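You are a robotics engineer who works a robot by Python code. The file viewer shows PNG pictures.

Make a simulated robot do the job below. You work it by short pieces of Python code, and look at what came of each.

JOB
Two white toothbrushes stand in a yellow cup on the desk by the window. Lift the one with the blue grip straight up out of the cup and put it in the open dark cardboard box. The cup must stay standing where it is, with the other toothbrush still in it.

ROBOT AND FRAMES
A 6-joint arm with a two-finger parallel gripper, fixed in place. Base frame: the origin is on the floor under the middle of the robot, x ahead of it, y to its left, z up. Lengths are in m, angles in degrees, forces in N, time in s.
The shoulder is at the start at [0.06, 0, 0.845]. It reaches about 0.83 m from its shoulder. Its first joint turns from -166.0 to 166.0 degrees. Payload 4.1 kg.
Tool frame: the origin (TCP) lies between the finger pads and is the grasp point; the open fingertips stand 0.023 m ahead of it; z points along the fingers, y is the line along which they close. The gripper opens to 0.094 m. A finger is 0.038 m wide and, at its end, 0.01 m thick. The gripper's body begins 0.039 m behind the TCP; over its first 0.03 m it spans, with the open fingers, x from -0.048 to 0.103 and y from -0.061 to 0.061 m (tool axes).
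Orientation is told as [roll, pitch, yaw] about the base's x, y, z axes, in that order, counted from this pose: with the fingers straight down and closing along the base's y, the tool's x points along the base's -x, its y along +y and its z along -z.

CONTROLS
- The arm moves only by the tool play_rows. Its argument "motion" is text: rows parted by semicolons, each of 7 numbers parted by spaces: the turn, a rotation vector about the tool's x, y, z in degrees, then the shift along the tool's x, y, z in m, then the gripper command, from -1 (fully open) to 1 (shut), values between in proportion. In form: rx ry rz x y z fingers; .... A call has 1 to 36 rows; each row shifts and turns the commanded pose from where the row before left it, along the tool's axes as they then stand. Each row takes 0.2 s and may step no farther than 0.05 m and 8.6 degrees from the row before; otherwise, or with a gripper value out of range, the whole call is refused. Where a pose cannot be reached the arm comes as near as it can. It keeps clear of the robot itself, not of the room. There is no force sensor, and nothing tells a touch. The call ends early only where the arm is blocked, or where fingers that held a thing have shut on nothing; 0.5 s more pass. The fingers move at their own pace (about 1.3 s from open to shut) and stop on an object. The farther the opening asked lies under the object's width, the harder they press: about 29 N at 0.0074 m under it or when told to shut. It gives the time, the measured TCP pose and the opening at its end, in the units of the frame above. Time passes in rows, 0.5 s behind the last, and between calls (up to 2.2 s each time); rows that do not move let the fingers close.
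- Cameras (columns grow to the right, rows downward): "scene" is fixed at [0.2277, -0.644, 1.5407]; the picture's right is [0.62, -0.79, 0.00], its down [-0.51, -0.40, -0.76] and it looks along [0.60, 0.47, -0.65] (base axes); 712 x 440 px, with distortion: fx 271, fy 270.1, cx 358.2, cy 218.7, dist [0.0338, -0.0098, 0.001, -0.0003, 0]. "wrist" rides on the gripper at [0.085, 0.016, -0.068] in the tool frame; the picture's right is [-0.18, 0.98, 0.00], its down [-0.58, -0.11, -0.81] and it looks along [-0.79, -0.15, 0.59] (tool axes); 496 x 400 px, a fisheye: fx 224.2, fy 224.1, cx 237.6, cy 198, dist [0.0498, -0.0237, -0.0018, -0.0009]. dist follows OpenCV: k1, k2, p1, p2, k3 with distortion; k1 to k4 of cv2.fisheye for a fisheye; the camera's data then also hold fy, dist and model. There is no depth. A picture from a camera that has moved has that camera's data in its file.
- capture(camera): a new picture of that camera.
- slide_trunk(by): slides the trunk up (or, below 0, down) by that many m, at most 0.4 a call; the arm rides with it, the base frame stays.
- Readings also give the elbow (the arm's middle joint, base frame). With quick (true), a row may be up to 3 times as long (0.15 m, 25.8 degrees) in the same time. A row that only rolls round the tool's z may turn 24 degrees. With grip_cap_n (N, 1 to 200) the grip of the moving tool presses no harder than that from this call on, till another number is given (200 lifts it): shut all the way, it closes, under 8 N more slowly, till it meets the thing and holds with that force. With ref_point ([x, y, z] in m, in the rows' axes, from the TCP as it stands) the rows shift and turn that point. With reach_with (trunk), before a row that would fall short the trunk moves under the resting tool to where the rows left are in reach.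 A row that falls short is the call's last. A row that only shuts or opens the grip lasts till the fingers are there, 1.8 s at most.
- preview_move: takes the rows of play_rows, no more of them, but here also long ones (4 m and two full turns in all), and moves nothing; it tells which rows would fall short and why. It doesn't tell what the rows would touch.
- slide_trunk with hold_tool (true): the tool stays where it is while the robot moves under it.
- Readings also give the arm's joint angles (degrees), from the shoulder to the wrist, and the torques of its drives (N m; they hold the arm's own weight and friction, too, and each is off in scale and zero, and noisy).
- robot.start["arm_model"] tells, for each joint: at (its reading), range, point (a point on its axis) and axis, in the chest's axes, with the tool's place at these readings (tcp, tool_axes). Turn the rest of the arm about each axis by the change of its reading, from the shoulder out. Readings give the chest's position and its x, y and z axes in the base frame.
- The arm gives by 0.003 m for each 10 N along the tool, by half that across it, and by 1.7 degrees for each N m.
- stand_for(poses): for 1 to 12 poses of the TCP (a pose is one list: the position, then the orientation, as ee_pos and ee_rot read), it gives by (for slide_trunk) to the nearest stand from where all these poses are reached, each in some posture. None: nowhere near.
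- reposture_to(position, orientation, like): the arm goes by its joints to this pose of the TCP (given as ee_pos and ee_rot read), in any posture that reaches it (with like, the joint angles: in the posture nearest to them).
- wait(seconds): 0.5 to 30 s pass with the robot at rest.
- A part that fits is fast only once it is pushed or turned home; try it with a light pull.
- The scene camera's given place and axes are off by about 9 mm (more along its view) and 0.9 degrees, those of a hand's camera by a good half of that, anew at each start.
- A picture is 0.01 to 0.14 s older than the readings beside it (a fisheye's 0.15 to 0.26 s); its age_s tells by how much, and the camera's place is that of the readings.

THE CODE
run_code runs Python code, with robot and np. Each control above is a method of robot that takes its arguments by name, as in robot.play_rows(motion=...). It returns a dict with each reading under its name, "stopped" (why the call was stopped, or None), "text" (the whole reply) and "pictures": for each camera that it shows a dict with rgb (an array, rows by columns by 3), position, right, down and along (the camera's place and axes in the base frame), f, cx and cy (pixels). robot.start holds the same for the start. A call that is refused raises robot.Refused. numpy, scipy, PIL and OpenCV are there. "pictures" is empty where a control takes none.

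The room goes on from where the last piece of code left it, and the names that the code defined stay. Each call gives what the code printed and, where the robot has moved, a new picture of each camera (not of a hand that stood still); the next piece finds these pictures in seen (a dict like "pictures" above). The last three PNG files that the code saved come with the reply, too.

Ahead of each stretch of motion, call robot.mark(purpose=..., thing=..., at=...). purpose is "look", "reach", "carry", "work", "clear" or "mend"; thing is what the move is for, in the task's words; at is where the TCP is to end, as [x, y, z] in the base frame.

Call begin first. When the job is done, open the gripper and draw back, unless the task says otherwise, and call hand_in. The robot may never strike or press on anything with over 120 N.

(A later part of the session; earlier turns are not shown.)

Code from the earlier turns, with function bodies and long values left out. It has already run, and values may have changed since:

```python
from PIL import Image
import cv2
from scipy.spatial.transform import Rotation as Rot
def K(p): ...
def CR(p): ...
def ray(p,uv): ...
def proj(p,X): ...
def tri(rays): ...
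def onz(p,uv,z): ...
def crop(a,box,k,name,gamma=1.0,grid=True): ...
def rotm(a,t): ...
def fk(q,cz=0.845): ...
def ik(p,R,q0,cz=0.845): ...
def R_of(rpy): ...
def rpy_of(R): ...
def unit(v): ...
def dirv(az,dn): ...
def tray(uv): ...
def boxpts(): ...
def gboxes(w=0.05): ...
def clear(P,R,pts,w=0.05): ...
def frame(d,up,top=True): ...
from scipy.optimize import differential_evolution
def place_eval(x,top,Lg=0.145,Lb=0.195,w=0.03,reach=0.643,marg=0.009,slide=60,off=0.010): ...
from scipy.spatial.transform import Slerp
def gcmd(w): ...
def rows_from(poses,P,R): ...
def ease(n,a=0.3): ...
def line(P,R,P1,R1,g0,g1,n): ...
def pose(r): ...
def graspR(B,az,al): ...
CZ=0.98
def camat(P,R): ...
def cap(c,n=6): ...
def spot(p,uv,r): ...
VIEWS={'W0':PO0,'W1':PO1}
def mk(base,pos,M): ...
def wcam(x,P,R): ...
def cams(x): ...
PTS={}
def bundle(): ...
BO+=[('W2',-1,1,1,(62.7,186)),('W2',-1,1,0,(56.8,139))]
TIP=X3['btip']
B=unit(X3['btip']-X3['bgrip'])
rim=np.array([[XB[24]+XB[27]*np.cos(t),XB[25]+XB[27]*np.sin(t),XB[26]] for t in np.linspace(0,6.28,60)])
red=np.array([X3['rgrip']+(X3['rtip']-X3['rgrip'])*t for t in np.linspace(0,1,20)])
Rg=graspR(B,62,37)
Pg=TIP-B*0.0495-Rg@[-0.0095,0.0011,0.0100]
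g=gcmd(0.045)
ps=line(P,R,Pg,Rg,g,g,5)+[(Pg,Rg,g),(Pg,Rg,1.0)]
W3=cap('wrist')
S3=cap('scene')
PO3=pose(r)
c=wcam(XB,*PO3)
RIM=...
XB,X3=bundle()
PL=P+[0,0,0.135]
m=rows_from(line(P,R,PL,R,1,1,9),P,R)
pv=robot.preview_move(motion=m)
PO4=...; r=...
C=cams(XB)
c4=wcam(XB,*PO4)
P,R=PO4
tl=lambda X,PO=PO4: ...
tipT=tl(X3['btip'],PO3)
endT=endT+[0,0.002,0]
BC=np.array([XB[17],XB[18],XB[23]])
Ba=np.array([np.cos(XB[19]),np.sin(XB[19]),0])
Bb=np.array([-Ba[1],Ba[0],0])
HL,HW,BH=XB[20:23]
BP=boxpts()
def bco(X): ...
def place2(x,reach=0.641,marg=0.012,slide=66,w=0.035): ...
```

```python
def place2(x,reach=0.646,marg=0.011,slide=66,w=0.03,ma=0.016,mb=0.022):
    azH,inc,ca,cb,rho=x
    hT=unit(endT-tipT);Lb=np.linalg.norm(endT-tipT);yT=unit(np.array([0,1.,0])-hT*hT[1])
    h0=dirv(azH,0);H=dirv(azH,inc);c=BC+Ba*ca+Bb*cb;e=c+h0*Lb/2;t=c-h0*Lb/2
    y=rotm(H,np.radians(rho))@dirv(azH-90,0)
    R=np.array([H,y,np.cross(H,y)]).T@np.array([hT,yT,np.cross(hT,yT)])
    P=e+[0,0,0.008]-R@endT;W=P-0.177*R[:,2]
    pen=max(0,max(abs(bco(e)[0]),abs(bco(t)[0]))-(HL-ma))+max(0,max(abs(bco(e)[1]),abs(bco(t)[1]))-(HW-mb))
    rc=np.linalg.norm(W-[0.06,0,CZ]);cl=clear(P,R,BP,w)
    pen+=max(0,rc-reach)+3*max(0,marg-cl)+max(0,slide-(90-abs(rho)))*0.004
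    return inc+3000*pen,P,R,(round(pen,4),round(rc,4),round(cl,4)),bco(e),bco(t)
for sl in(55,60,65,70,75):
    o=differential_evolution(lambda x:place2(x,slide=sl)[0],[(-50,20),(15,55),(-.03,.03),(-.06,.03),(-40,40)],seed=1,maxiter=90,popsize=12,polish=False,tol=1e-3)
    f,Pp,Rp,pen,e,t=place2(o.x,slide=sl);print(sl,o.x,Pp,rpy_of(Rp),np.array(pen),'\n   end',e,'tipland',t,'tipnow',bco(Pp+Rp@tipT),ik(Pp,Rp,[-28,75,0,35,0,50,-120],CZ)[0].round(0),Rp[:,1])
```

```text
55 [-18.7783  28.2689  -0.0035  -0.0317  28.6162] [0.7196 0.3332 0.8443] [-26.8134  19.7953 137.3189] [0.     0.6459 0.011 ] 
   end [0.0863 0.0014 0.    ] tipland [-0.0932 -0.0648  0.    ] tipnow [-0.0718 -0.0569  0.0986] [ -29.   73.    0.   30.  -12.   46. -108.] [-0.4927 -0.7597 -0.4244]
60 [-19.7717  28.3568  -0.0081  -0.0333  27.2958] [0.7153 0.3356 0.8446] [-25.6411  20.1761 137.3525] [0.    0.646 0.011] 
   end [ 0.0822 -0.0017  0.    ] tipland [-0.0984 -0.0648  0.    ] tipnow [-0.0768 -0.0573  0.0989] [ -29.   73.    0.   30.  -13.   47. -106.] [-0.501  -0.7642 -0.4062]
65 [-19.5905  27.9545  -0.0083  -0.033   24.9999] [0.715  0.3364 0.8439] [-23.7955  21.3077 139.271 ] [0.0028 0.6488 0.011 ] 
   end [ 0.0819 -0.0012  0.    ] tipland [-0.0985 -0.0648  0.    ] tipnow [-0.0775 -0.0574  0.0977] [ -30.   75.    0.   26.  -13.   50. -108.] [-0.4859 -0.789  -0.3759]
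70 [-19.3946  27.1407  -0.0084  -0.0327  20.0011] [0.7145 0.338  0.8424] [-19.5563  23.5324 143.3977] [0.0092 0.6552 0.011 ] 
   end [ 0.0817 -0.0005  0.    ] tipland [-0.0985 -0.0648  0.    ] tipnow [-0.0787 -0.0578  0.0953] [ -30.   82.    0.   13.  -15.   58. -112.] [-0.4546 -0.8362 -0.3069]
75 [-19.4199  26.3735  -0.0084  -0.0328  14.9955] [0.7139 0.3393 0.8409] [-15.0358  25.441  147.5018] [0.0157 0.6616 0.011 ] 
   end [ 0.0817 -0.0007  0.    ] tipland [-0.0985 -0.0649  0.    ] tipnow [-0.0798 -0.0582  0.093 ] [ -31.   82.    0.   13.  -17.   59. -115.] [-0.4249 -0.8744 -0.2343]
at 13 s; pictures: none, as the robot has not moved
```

```python
f,Pp,Rp,pen,e,t=place2([-19,28.4,-0.005,-0.032,28.0]);print(Pp,rpy_of(Rp),pen,e,t)
print('shelf foot',onz(C['S'],(310,296),0),onz(C['S'],(366,290),0),'cam at place',Pp+Rp@[0.103,0.016,-0.068])
Ppre=Pp+np.array([-0.012,-0.003,0.05])
P,R=pose(r)
sl=Slerp([0,1],Rot.from_matrix([R,Rp]))
c1=P+np.array([0.09,-0.07,0.005]);c2=Ppre+np.array([-0.035,0.01,0.10])
ps=[]
for u in ease(18,0.22):
    u=min(u,1);p=(1-u)**3*P+3*u*(1-u)**2*c1+3*u*u*(1-u)*c2+u**3*Ppre;ps.append((p,sl(u).as_matrix(),1))
q=r['joint angles']
for p,Rr,g in ps:
    q,err=ik(p,Rr,q,CZ);br=np.array([p+Rr@(tipT+(endT-tipT)*k) for k in np.linspace(0,1,20)])
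    dm=lambda A:np.linalg.norm(br[:,None]-A[None],axis=2).min().round(3)
    print(p.round(3),br[-1].round(3),q.round(0),round(err,4),dm(BP),dm(rim),dm(red),round(clear(p,Rr,BP,0.005),3))
m=rows_from(ps,P,R);print(robot.preview_move(motion=m)['text'])
```

```text
[0.7185 0.3341 0.8447] [-26.2294  19.8929 137.588 ] (np.float64(0.0167), np.float64(0.6467), np.float64(0.0112)) [0.0849 0.0008 0.    ] [-0.0949 -0.0648  0.    ]
shelf foot [0.8614 0.25   0.    ] [ 1.1315 -0.0102  0.    ] cam at place [0.7465 0.2484 0.9304]
[0.456 0.536 1.038] [0.429 0.561 0.899] [-49.  41.   0.  57.  24.  51. -20.] 0.0 0.287 0.05 0.042 0.268
[0.463 0.53  1.039] [0.439 0.55  0.898] [-48.  42.   0.  55.  23.  53. -22.] 0.0 0.273 0.043 0.055 0.259
[0.476 0.52  1.038] [0.457 0.533 0.896] [-47.  43.   0.  53.  21.  56. -26.] 0.0 0.249 0.041 0.078 0.244
[0.494 0.505 1.037] [0.482 0.509 0.894] [-45.  45.   0.  49.  19.  59. -31.] 0.0 0.214 0.059 0.111 0.225
[0.515 0.487 1.034] [0.513 0.481 0.89 ] [-43.  47.   0.  46.  17.  63. -38.] 0.0 0.173 0.094 0.151 0.208
[0.537 0.468 1.029] [0.545 0.453 0.886] [-41.  49.   0.  42.  14.  66. -45.] 0.0 0.132 0.133 0.192 0.196
[0.558 0.449 1.023] [0.577 0.427 0.882] [-39.  51.   0.  38.  12.  68. -52.] 0.0 0.093 0.172 0.226 0.183
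[0.58  0.43  1.015] [0.61  0.401 0.877] [-37.  54.   0.  35.   9.  70. -59.] 0.0 0.057 0.207 0.249 0.166
[0.6   0.412 1.006] [0.642 0.377 0.872] [-36.  56.   0.  33.   7.  70. -66.] 0.0 0.036 0.234 0.266 0.147
[0.62  0.395 0.995] [0.673 0.356 0.867] [-34.  58.   0.  31.   4.  70. -73.] 0.0 0.043 0.253 0.283 0.13
[0.639 0.379 0.982] [0.704 0.337 0.86 ] [-33.  60.   0.  30.   2.  68. -80.] 0.0 0.043 0.264 0.299 0.117
[0.657 0.364 0.968] [0.732 0.321 0.853] [-32.  61.   0.  30.  -1.  66. -86.] 0.0 0.045 0.27 0.314 0.104
[0.672 0.352 0.952] [0.759 0.308 0.846] [-31.  62.   0.  31.  -3.  62. -92.] 0.0 0.049 0.277 0.327 0.09
[0.686 0.342 0.935] [0.783 0.3   0.837] [-30.  63.   0.  33.  -6.  58. -98.] 0.0 0.055 0.282 0.338 0.073
[0.696 0.336 0.918] [0.802 0.296 0.828] [ -29.   64.    0.   35.   -8.   53. -103.] 0.0 0.053 0.287 0.344 0.057
[0.702 0.333 0.905] [0.813 0.295 0.822] [ -29.   64.    0.   36.  -10.   50. -105.] 0.0 0.044 0.289 0.347 0.046
[0.705 0.331 0.897] [0.82  0.295 0.817] [ -29.   65.    0.   37.  -11.   48. -107.] 0.0 0.038 0.29 0.349 0.04
[0.706 0.331 0.895] [0.822 0.296 0.816] [ -29.   65.    0.   38.  -12.   47. -107.] 0.0 0.037 0.291 0.349 0.039
every row is in reach
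at 13 s; pictures: scene, wrist
```

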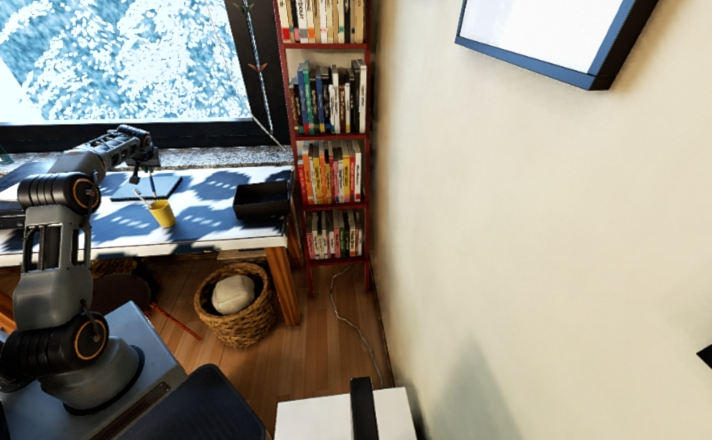

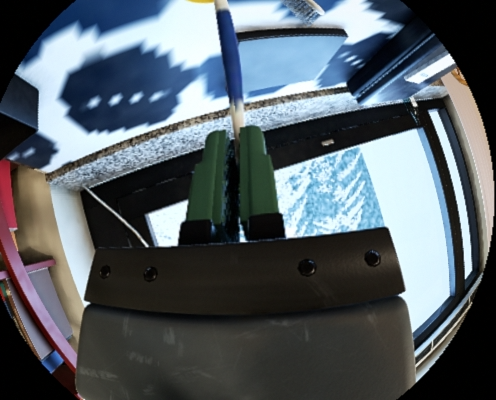

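```python
robot.mark(purpose='carry',thing='toothbrush with the blue grip',at=Ppre.tolist())
r=robot.play_rows(motion=m);print(r['text'],Ppre,rpy_of(Rp))
W5=cap('wrist');S5=cap('scene');PO5=pose(r)
def overlay(p,c,PO,box,k,name,gamma):
    crop(p['rgb'],box,k,name,gamma);im=np.array(Image.open(name))
    def dot(X,col,rr=1):
        u=proj(c,X);cv2.circle(im,(int((u[0]-box[0]+.5)*k),int((u[1]-box[1]+.5)*k)),rr,col,-1)
    for X in BP[:96]: dot(X,(255,0,0),2);dot(X-[0,0,BH],(0,255,0),1)
    if PO: dot(PO[0]+PO[1]@endT,(255,0,255),3);dot(PO[0]+PO[1]@tipT,(255,0,255),3)
    Image.fromarray(im).save(name)
overlay(W5,wcam(XB,*PO5),PO5,(30,0,470,270),3,'a.png',0.6)
overlay(S5,cams(XB)['S'],PO5,(190,140,310,240),9,'b.png',0.55)
```

```text
t: 15.0
ee_pos: [0.6039, 0.4062, 1.0006]
ee_rot: [-18.1, -14.0, 103.7]
gripper_width: 0.0
joint angles: [-35.2, 54.5, 0.0, 35.7, 6.3, 68.0, -67.4]
joint torques: [-0.52, -19.67, -0.06, -6.0, -0.02, -0.6, 0.04]
elbow: [0.2849, 0.1606, 1.1288]
joints allow a turn about the tool's z of: [240.0, -100.0]
trunk travel left (down, up): [-0.408, 0.182]
chest position: [-0.0001, 0.0012, 0.9777]
chest axes: [[1.0, 0.0, 0.0001], [0.0, 1.0, -0.0003], [-0.0001, 0.0003, 1.0]]
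stopped in row 10: the held thing left the tool; the commanded pose is now the measured one [0.7065 0.3311 0.8947] [-26.2294  19.8929 137.588 ]
at 15 s; pictures: scene, wrist, a.png, b.png
```

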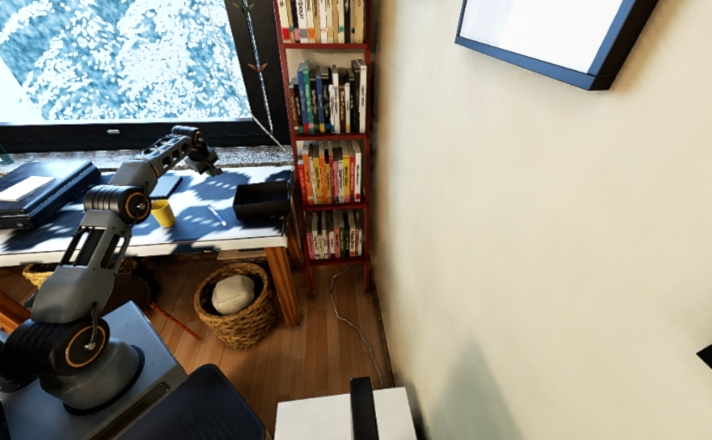

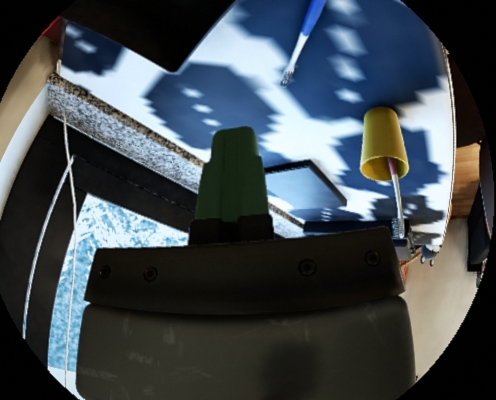

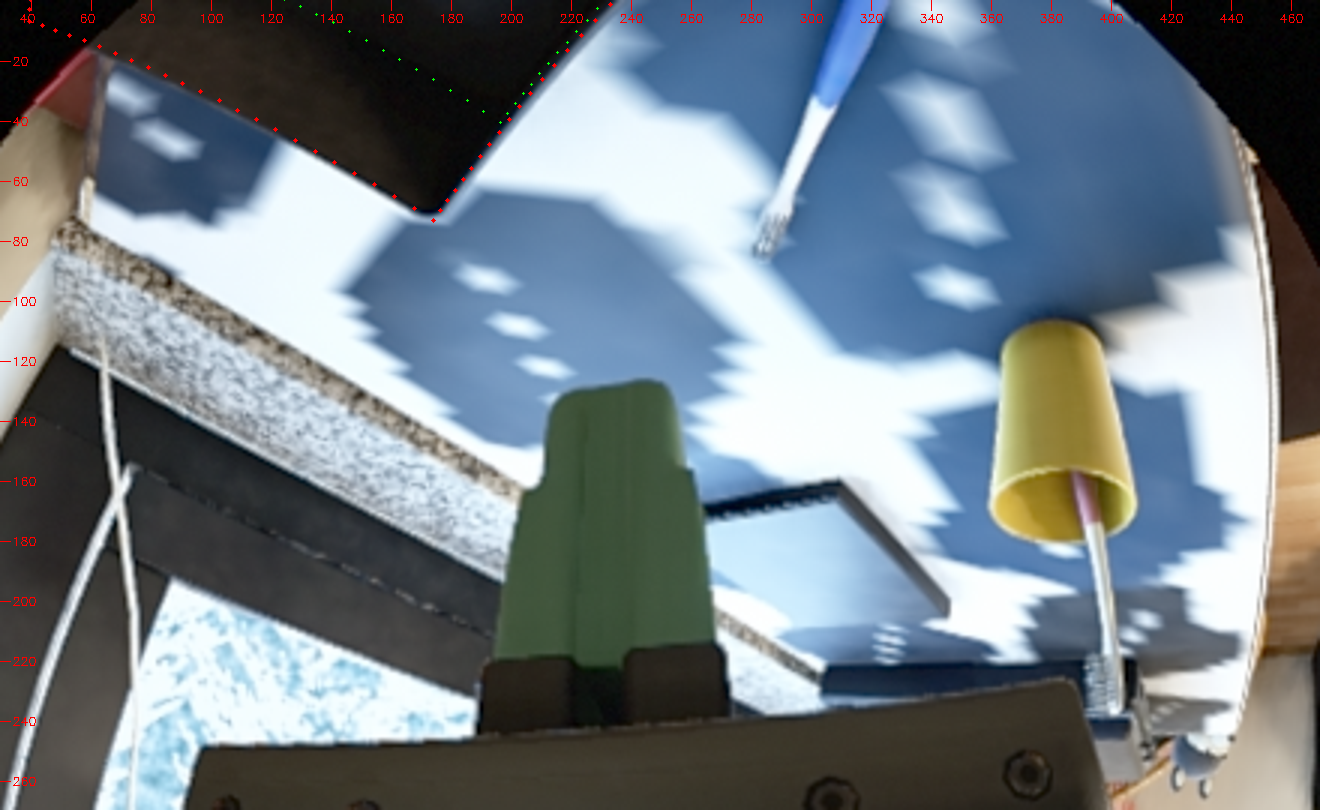

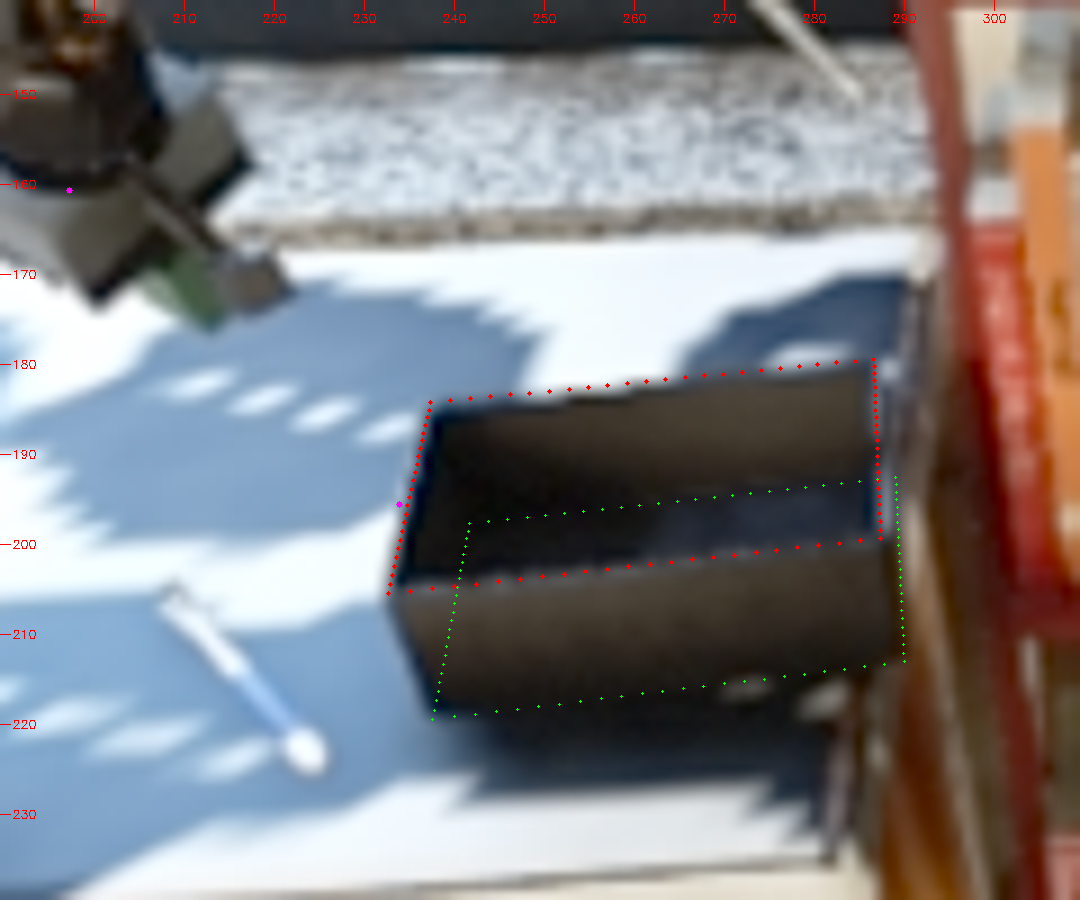

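```python
VIEWS['W5']=PO5
BO+=[('W5',-1,1,1,(173,73.5))]
PTS['rtip']['W5']=(401.5,237);PTS['rgrip']['W5']=(393.7,173.5);PTS['spot4']['W5']=spot(W5,(348,95),9);PTS['book']['W5']=(309,165)
PTS['spotA']['W5']=spot(W5,(191,92),7);PTS['spotB']['W5']=spot(W5,(211,122),6)
XB,X3=bundle();C=cams(XB);ZD=XB[23]
BC=np.array([XB[17],XB[18],XB[23]]);Ba=np.array([np.cos(XB[19]),np.sin(XB[19]),0]);Bb=np.array([-Ba[1],Ba[0],0]);HL,HW,BH=XB[20:23];BP=boxpts()
for n,a,b in[('tip',(208,205.5),(282.5,85.5)),('grip top',(215.8,214),(304,34)),('grip end',(221.8,221.3),None),('end',(224.5,225),None)]:
    print(n,onz(C['S'],a,ZD+0.006),onz(C['W5'],b,ZD+0.007) if b else None)
print(onz(C['W5'],(318,0),ZD+0.007))
crop(W5['rgb'],(260,0,360,100),9,'a.png',1.3)
crop(S5['rgb'],(195,195,245,235),20,'b.png',1.5)
```

```text
rms 0.6053385440945743 max 2.8200534570665354
scene [-0.0112 -0.003   0.0053] [ 0.0194 -1.1426  0.4766] wrist [-0.0029 -0.0014  0.0035] [ 0.2321 -0.2875 -0.2501]
finger [ 0.0187 -0.0178  0.0229 -0.0286  0.001 ]
box [ 0.768   0.3517 -0.683   0.1146  0.0872  0.0786  0.7578] [0.0022 0.0017 0.0082 0.0015 0.0009 0.0013 0.0016]
rim [0.4249 0.5675 0.8571 0.0361] [0.0006 0.001  0.0007 0.0003]
book [0.5037 0.7545 0.7783] [0.0018 0.0044 0.0033]
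rtip [0.3793 0.5835 0.9482] [0.0008 0.0013 0.0009]
btip [0.4689 0.5453 0.9488] [0.0013 0.0018 0.001 ]
bgrip [0.4482 0.5545 0.853 ] [0.0018 0.0035 0.0031]
rgrip [0.399  0.5769 0.8525] [0.0007 0.002  0.0014]
dcorner [0.6851 0.1209 0.7575] [0.0036 0.0032 0.0019]
bhead [0.4645 0.5492 0.9196] [0.0016 0.0023 0.0013]
tip [0.5934 0.5466 0.7638] [0.5988 0.5508 0.7648]
grip top [0.5818 0.4586 0.7638] [0.5842 0.4542 0.7648]
grip end [0.5706 0.3904 0.7638] None
end [0.5643 0.3585 0.7638] None
[0.5767 0.4033 0.7648]
at 15 s; pictures: a.png, b.png
```

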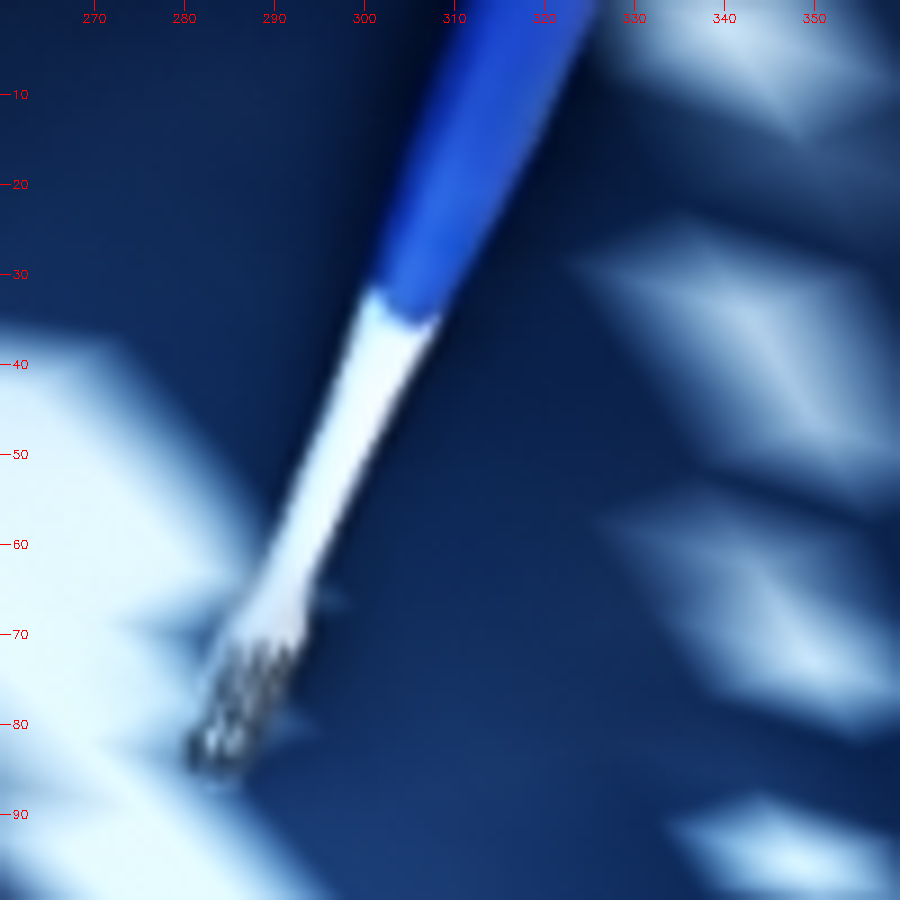

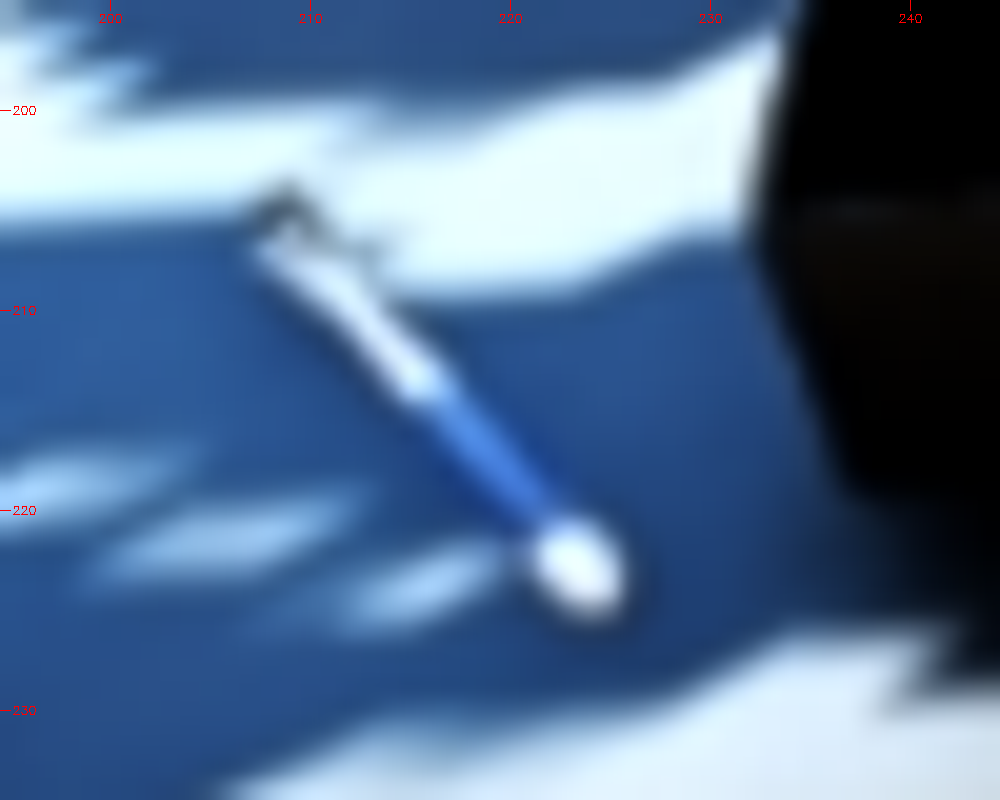

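```python
def gboxes(w=0.05):
    return [((-0.048,-0.05,-0.18),(0.036,0.05,-0.039)),((0.03,-0.012,-0.13),(0.108,0.045,-0.042)),((-0.019,-w/2-0.014,-0.04),(0.019,w/2+0.014,0.023))]
SH=np.array([0.06,0.001,0.9777]);CZ=0.9777
Dh=unit([0.5988-0.5767,0.5508-0.4033,0]);GT=np.array([0.5842,0.4542,ZD+0.0055]);TIPW=GT+Dh*0.097;ENDW=GT-Dh*0.094
G=GT-Dh*0.033
def desk_grasp(G,Dh,tp,tl_,h=0.001):
    lat=np.array([Dh[1],-Dh[0],0]);d=unit(np.array([0,0,-1.])+Dh*np.tan(np.radians(tp))+lat*np.tan(np.radians(tl_)))
    R=frame(d,Dh,False);P=G-d*0.02
    low=min((P+R@[x,y,0.023])[2] for x in(-.019,.019) for y in(-.015,.015))
    return P+d*(low-ZD-h)/-d[2],R
for tp,tl_ in((4,4),(5,5),(4,6),(6,6)):
    Pg,Rg=desk_grasp(G,Dh,tp,tl_)
    print(tp,tl_,Pg,rpy_of(Rg),np.linalg.norm(Pg-0.177*Rg[:,2]-SH),ik(Pg,Rg,[-39,80,0,35,0,70,-40],CZ),clear(Pg,Rg,BP,0.03),Rg.T@(G-Pg))
    P,R=pose(r);print(robot.preview_move(motion=rows_from(line(P,R,Pg,Rg,0.3,0.3,10),P,R))['text'])
Pg,Rg=desk_grasp(G,Dh,5,5)
tipT=Rg.T@(TIPW-Pg);endT=Rg.T@(ENDW-Pg);gT=Rg.T@(G-Pg)
def place3(x,reach=0.647,marg=0.010,slide=60,w=0.03,ma=0.016,mb=0.02):
    azH,inc,ca,cb,rho=x
    hT=unit(tipT-endT);Lb=np.linalg.norm(endT-tipT);yT=unit(np.array([0,1.,0])-hT*hT[1])
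    h0=dirv(azH,0);H=dirv(azH,inc);c=BC+Ba*ca+Bb*cb;e=c+h0*Lb/2;t=c-h0*Lb/2
    y=rotm(H,np.radians(rho))@dirv(azH+90,0)
    R=np.array([H,y,np.cross(H,y)]).T@np.array([hT,yT,np.cross(hT,yT)])
    P=e+[0,0,0.007]-R@tipT;W=P-0.177*R[:,2]
    pen=max(0,max(abs(bco(e)[0]),abs(bco(t)[0]))-(HL-ma))+max(0,max(abs(bco(e)[1]),abs(bco(t)[1]))-(HW-mb))
    rc=np.linalg.norm(W-SH);cl=clear(P,R,BP,w)
    pen+=max(0,rc-reach)+3*max(0,marg-cl)+max(0,slide-(90-abs(rho)))*0.004
    return inc+3000*pen,P,R,np.array((pen,rc,cl)),bco(e),bco(t)
for rngz in((90,200),(-90,20)):
  for sl in(55,62,70):
    o=differential_evolution(lambda x:place3(x,slide=sl)[0],[rngz,(5,55),(-.03,.03),(-.065,.03),(-40,40)],seed=1,maxiter=90,popsize=12,polish=False,tol=1e-3)
    f,Pp,Rp,pen,e,t=place3(o.x,slide=sl);print(sl,o.x,Pp,rpy_of(Rp),pen,'\n   tip',e,'endland',t,'grip',bco(Pp+Rp@gT),ik(Pp,Rp,[-28,75,0,35,0,50,-100],CZ)[0].round(0))
```

```text
4 4 [0.5777 0.4203 0.7841] [-4.0097 -3.9806 81.7575] 0.6490339088212232 (array([-39.1492,  78.9431,   0.    ,  24.3127,  -0.2785,  71.1003, -42.3925]), np.float64(9.413967047697032e-08)) 0.01643779089079926 [-0.     -0.      0.0209]
every row is in reach
5 5 [0.5772 0.42   0.7846] [-5.0189 -4.9621 81.9139] 0.6441442053969648 (array([-39.1695,  75.5043,   0.    ,  30.9513,  -0.3611,  66.4968, -42.4042]), np.float64(9.649224053516348e-10)) 0.016708663484126498 [-0.      0.      0.0214]
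every row is in reach
4 6 [0.5769 0.4204 0.7845] [-6.0144 -3.9563 81.8952] 0.6443989993943743 (array([-39.6038,  75.6676,   0.    ,  30.6583,  -1.9558,  66.7153, -41.4204]), np.float64(1.029975723219605e-09)) 0.018428038184273993 [ 0.     -0.      0.0214]
every row is in reach
6 6 [0.5767 0.4196 0.7851] [-6.0324 -5.9346 82.1047] 0.6392588159737407 (array([-39.1901,  73.0283,   0.    ,  35.7539,  -0.4493,  62.7709, -42.4268]), np.float64(1.875341923877219e-10)) 0.017135741340750292 [0.    0.    0.022]
every row is in reach
55 [155.4125  29.4214  -0.0058  -0.0304 -32.9131] [0.7491 0.3169 0.8452] [-31.5403  25.2067 158.4014] [0.    0.647 0.01 ] 
   tip [-0.0982 -0.0544  0.    ] endland [ 0.0867 -0.0064  0.    ] grip [ 0.0114 -0.0259  0.0709] [ -23.   75.    0.   28.   11.   38. -149.]
62 [159.8857  31.1546  -0.0064  -0.036  -27.9818] [0.7439 0.3158 0.8492] [-26.7156  26.7295 162.5   ] [0.    0.647 0.01 ] 
   tip [-0.0967 -0.0672  0.    ] endland [ 0.0839 -0.0049  0.    ] grip [ 0.0085 -0.0309  0.0743] [ -24.   74.    0.   28.    6.   41. -149.]
70 [156.8413  34.7024  -0.0067  -0.0409 -19.9963] [0.7354 0.3169 0.8564] [-18.9438  30.0056 158.8062] [0.    0.647 0.01 ] 
   tip [-0.0985 -0.0672  0.    ] endland [ 0.0851 -0.0147  0.    ] grip [ 0.0042 -0.0378  0.081 ] [ -27.   74.    0.   28.  -11.   45. -131.]
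55 [-72.4281  36.8248  -0.0187  -0.0148  34.998 ] [0.7325 0.3479 0.8578] [ 33.0622  32.6953 -75.8206] [0.    0.647 0.01 ] 
   tip [ 0.0611 -0.0672  0.    ] endland [-0.0986  0.0376  0.    ] grip [-0.0259 -0.0101  0.0849] [ -22.   75.    0.   28.   34.   42. -270.]
62 [-83.8582  50.6321  -0.03    -0.      27.999 ] [0.7376 0.3433 0.8787] [ 25.4726  46.1819 -87.2332] [0.     0.647  0.0209] 
   tip [ 0.0379 -0.0672  0.    ] endland [-0.0978  0.0672  0.    ] grip [-0.0207 -0.0092  0.1075] [ -20.   75.    0.   28. -134.  -43.  -86.]
70 [-89.9991  54.985   -0.03    -0.      20.0036] [0.7374 0.3343 0.8843] [ 17.8849  50.2727 -92.6626] [0.0107 0.6508 0.031 ] 
   tip [ 0.0303 -0.0741  0.    ] endland [-0.0903  0.074   0.    ] grip [-0.0168 -0.0163  0.1135] [ -19.   78.    0.   21. -132.  -50.  -82.]
at 15 s; pictures: scene, wrist
```

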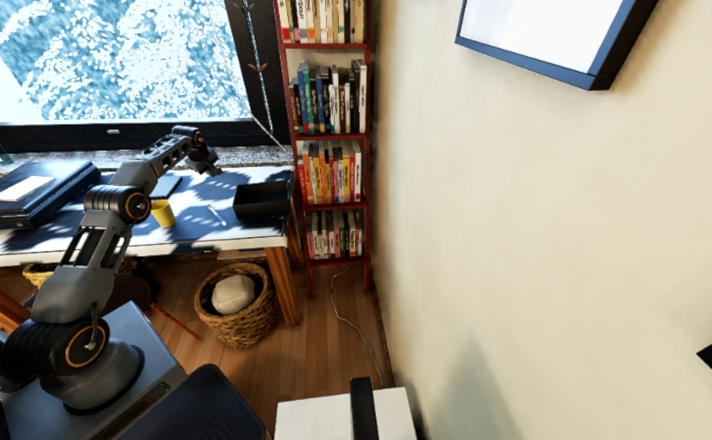

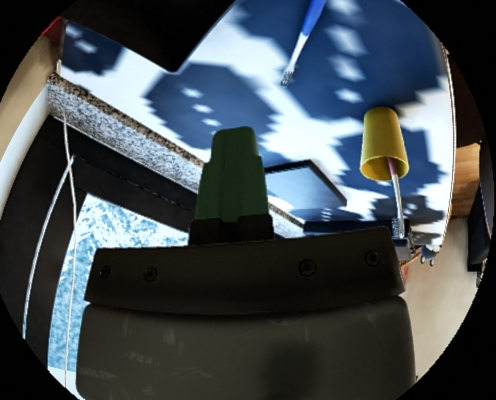

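```python
Pg,Rg=desk_grasp(G,Dh,4,4,h=0.0)
Pq=Pg-Rg[:,2]*0.032+np.array([-0.001,-0.001,0])
P,R=pose(r);g=gcmd(0.03)
ps=[(p,Rr,g) for p,Rr,_ in line(P,R,Pq,Rg,g,g,10)]
cl=[round(clear(p,Rr,BP,0.03),3) for p,Rr,_ in ps];print(min(cl),[round(np.linalg.norm(p-0.177*Rr[:,2]-SH),3) for p,Rr,_ in ps])
m=rows_from(ps,P,R);pv=robot.preview_move(motion=m);print(pv['text'])
if 'every row is in reach' in pv['text'] and min(cl)>0.015:
    robot.mark(purpose='mend',thing='toothbrush with the blue grip',at=Pq.tolist())
    r=robot.play_rows(motion=m,grip_cap_n=200);print(r['text'],Pq,rpy_of(Rg))
    W6=cap('wrist');S6=cap('scene');PO6=pose(r);c=wcam(XB,*PO6)
    print('GT',proj(c,GT),'tip',proj(c,TIPW),'gend',proj(c,GT-Dh*0.066),'end',proj(c,ENDW),{n:proj(c,X) for n,X in X3.items()})
    crop(W6['rgb'],(160,0,340,200),5,'a.png',1.0)
    overlay(W6,c,None,(0,0,496,260),3,'b.png',0.7)
```

```text
0.025 [np.float64(0.639), np.float64(0.638), np.float64(0.636), np.float64(0.635), np.float64(0.635), np.float64(0.636), np.float64(0.639), np.float64(0.642), np.float64(0.644), np.float64(0.644)]
every row is in reach
t: 17.8
ee_pos: [0.5738, 0.4165, 0.8146]
ee_rot: [-3.9, -4.1, 81.7]
gripper_width: 0.0301
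joint angles: [-39.1, 71.9, 0.0, 32.5, -0.1, 69.9, -42.5]
joint torques: [-0.19, -20.97, -0.14, -5.71, -0.04, -0.15, -0.03]
elbow: [0.2969, 0.1917, 1.0392]
joints allow a turn about the tool's z of: [210.0, -130.0]
trunk travel left (down, up): [-0.408, 0.182]
chest position: [-0.0001, 0.001, 0.9777]
chest axes: [[1.0, 0.0, 0.0001], [0.0, 1.0, -0.0001], [-0.0001, 0.0001, 1.0]] [0.5742 0.4175 0.8149] [-4.0097 -3.9806 81.7575]
GT [245.7177 161.028 ] tip [258.906 218.726] gend [226.6355  82.3815] end [214.1668  34.0069] {'spot0': array([431.0799, 244.7792]), 'spot1': array([433.536, 237.974]), 'spot2': array([434.9709, 229.5548]), 'spot3': array([437.4558, 217.9521]), 'spot4': array([354.4393, 199.2541]), 'spot5': array([340.7138, 176.3124]), 'spot6': array([315.1836, 138.4456]), 'spot7': array([276.8225,  86.1538]), 'book': array([335.7577, 268.2434]), 'rtip': array([457.5217, 360.3469]), 'btip': array([397.7477, 392.4958]), 'bgrip': array([412.3784, 287.7107]), 'rgrip': array([443.0167, 281.8143]), 'dcorner': array([ 20.709 , -10.4017]), 'bhead': array([402.8976, 361.1055]), 'spotA': array([168.9001, 240.7955]), 'spotB': array([207.5464, 256.3305])}
at 18 s; pictures: scene, wrist, a.png, b.png
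```

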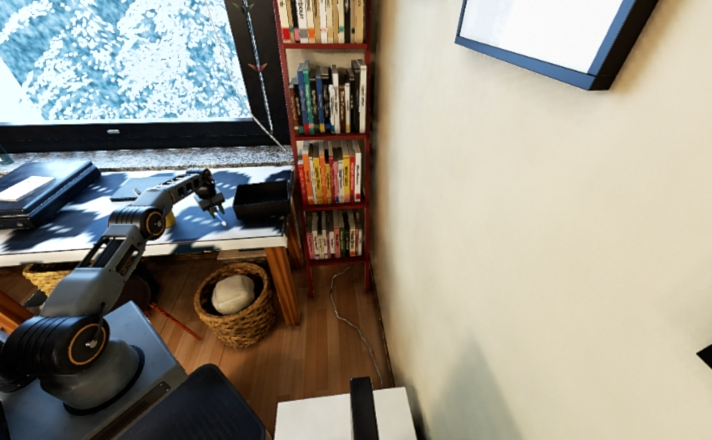

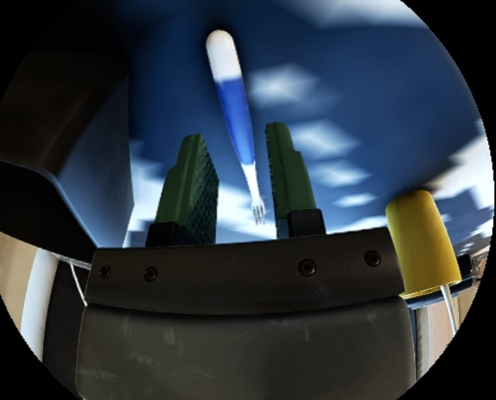

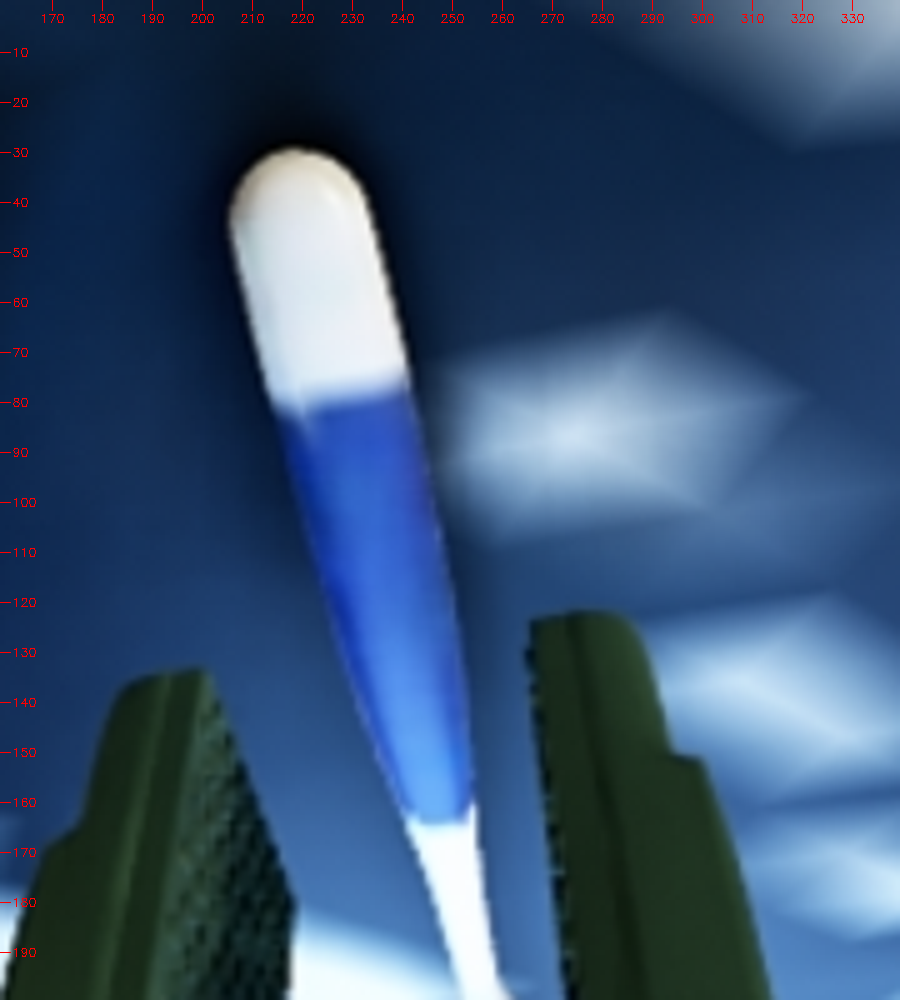

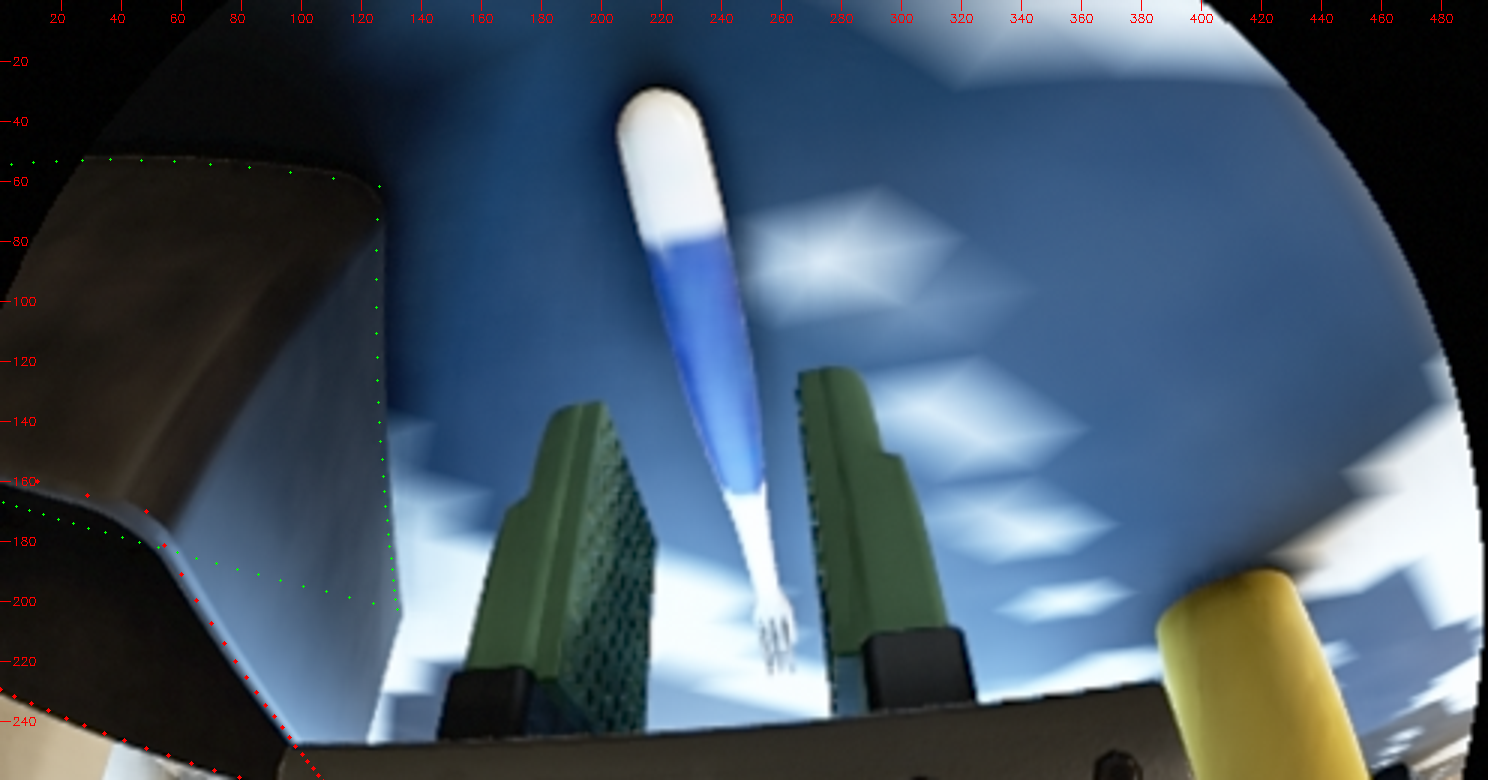

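```python
VIEWS['W6']=PO6;C=cams(XB)
print('spot4',tri([ray(C['W6'],spot(W6,(355,199),12)),ray(C['W5'],PTS['spot4']['W5']),ray(C['W1'],PTS['spot4']['W1']),ray(C['W2'],PTS['spot4']['W2'])]))
print('spot7',tri([ray(C['W6'],(274,86.5)),ray(C['W1'],PTS['spot7']['W1'])]))
print('grip top surface',tri([ray(C['W6'],(247.6,164.3)),ray(C['W5'],(305,35.5))]))
print('grip top axis',tri([ray(C['W6'],(247.5,161.7)),ray(C['W5'],(304.4,33.5))]))
A=[onz(C['W6'],u,ZD+0.0058) for u in [(220,42),(228,79),(237.3,120),(247.5,161.7),(255,190)]];print(np.array(A))
print('width',np.linalg.norm(onz(C['W6'],(214.5,81.5),ZD+0.006)-onz(C['W6'],(241.5,76),ZD+0.006)),np.linalg.norm(onz(C['W6'],(224,121),ZD+0.006)-onz(C['W6'],(250,116),ZD+0.006)))
print('end',onz(C['W6'],(218,29),ZD+0.006))
print('fk',fk(np.array(r['joint angles']),0.9777)[0],r['ee_pos'])
```

```text
spot4 (array([0.4949, 0.5422, 0.7577]), [0.0007, 0.0005, 0.0003, 0.0009])
spot7 (array([0.5511, 0.4019, 0.7574]), [0.0, 0.0])
grip top surface (array([0.5828, 0.4552, 0.7661]), [0.0002, 0.0002])
grip top axis (array([0.5833, 0.4542, 0.7638]), [0.0006, 0.0006])
[[0.5692 0.366  0.7636]
 [0.5729 0.387  0.7636]
 [0.5775 0.4155 0.7636]
 [0.583  0.4549 0.7636]
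 [0.5877 0.4932 0.7636]]
width 0.014817706847378188 0.01649978963847068
end [0.5675 0.3593 0.7638]
fk [0.573  0.4165 0.8156] [0.5738, 0.4165, 0.8146]
at 18 s; pictures: none, as the robot has not moved
```

```python
ZD=0.7576;Dh=unit([0.0138,0.0889,0]);G=np.array([0.5773,0.4155,0.7635])
Pg,Rg=desk_grasp(G,Dh,3.6,3.8,h=-0.0005)
print(np.linalg.norm(Pg-0.177*Rg[:,2]-SH),clear(Pg,Rg,BP,0.03),Rg.T@(G-Pg))
P,R=pose(r);g=gcmd(0.03)
ps=line(P,R,Pg,Rg,g,g,5)+[(Pg,Rg,g),(Pg,Rg,1.0)]
m=rows_from(ps,P,R);pv=robot.preview_move(motion=m);print(pv['text'])
if 'every row is in reach' in pv['text']:
    robot.mark(purpose='mend',thing='toothbrush with the blue grip',at=Pg.tolist())
    r=robot.play_rows(motion=m);print(r['text'],Pg,rpy_of(Rg))
    W7=cap('wrist');PO7=pose(r);c=wcam(XB,*PO7)
    print([proj(c,X) for X in A])
    crop(W7['rgb'],(150,10,330,250),4,'a.png',0.7)
```

```text
0.6453779484519642 0.01445584519161692 [ 0.     -0.      0.0188]
every row is in reach
t: 20.1
ee_pos: [0.5729, 0.4145, 0.7846]
ee_rot: [-3.7, -3.3, 81.3]
gripper_width: 0.0141
joint angles: [-39.1, 76.0, 0.0, 30.0, -0.5, 69.2, -41.9]
joint torques: [1.77, -18.98, -0.14, -5.83, -0.43, -0.56, -0.02]
elbow: [0.3, 0.1982, 1.0208]
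joints allow a turn about the tool's z of: [210.0, -130.0]
trunk travel left (down, up): [-0.408, 0.182]
chest position: [-0.0003, 0.001, 0.9777]
chest axes: [[1.0, 0.0004, 0.0003], [-0.0004, 1.0, -0.0001], [-0.0003, 0.0001, 1.0]] [0.5759 0.4145 0.7822] [-3.8075 -3.5842 81.4147]
[array([210.0264,  73.4895]), array([221.4687, 116.1771]), array([233.7067, 159.0709]), array([246.0197, 198.4705]), array([254.5246, 223.1956])]
at 20 s; pictures: scene, wrist, a.png
```

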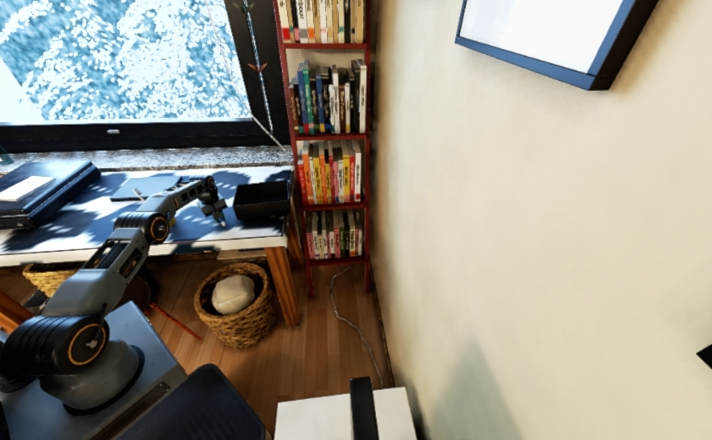

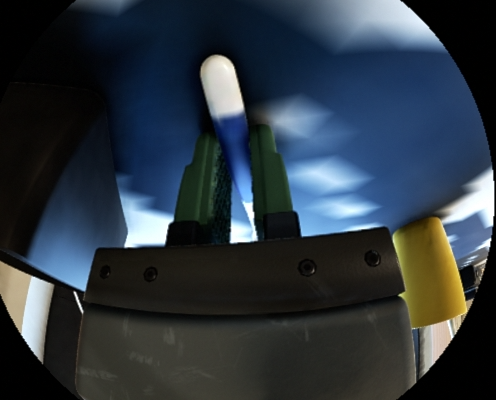

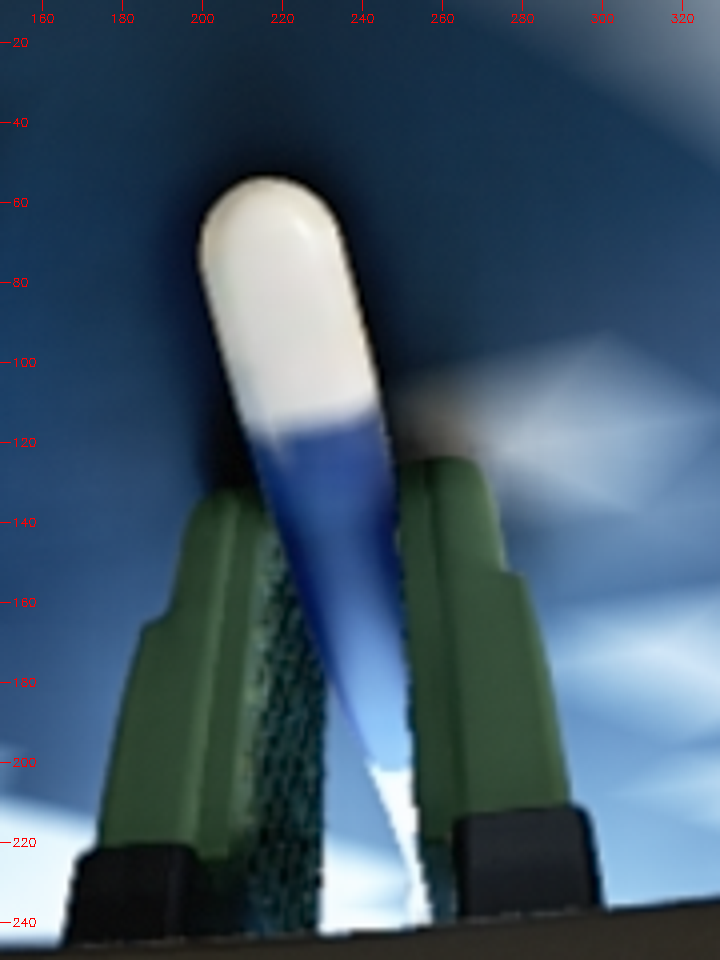

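```python
Pl=Pg+np.array([-0.003,-0.001,0.035])
m=rows_from(line(Pg,Rg,Pl,Rg,1,1,5),Pg,Rg)
robot.mark(purpose='mend',thing='toothbrush with the blue grip',at=Pl.tolist())
r=robot.play_rows(motion=m);print(r['text'],Pl)
W8=cap('wrist');S8=cap('scene');PO8=pose(r)
crop(np.concatenate([W7['rgb'][:,170:310],W8['rgb'][:,170:310]],1),(0,30,280,250),4,'a.png',0.7,False)
crop(S8['rgb'],(185,165,255,235),12,'b.png',0.8)
```

```text
t: 21.5
ee_pos: [0.5721, 0.4146, 0.8169]
ee_rot: [-3.9, -3.4, 81.4]
gripper_width: 0.0141
joint angles: [-39.1, 71.6, 0.0, 32.6, -0.7, 70.7, -41.8]
joint torques: [-0.66, -20.24, -0.12, -6.2, -0.09, 0.05, 0.04]
elbow: [0.2978, 0.1949, 1.0408]
joints allow a turn about the tool's z of: [210.0, -130.0]
trunk travel left (down, up): [-0.408, 0.182]
chest position: [0.0, 0.001, 0.9777]
chest axes: [[1.0, 0.0, 0.0], [0.0, 1.0, -0.0001], [0.0, 0.0001, 1.0]] [0.5729 0.4135 0.8172]
at 21 s; pictures: scene, wrist, a.png, b.png
```

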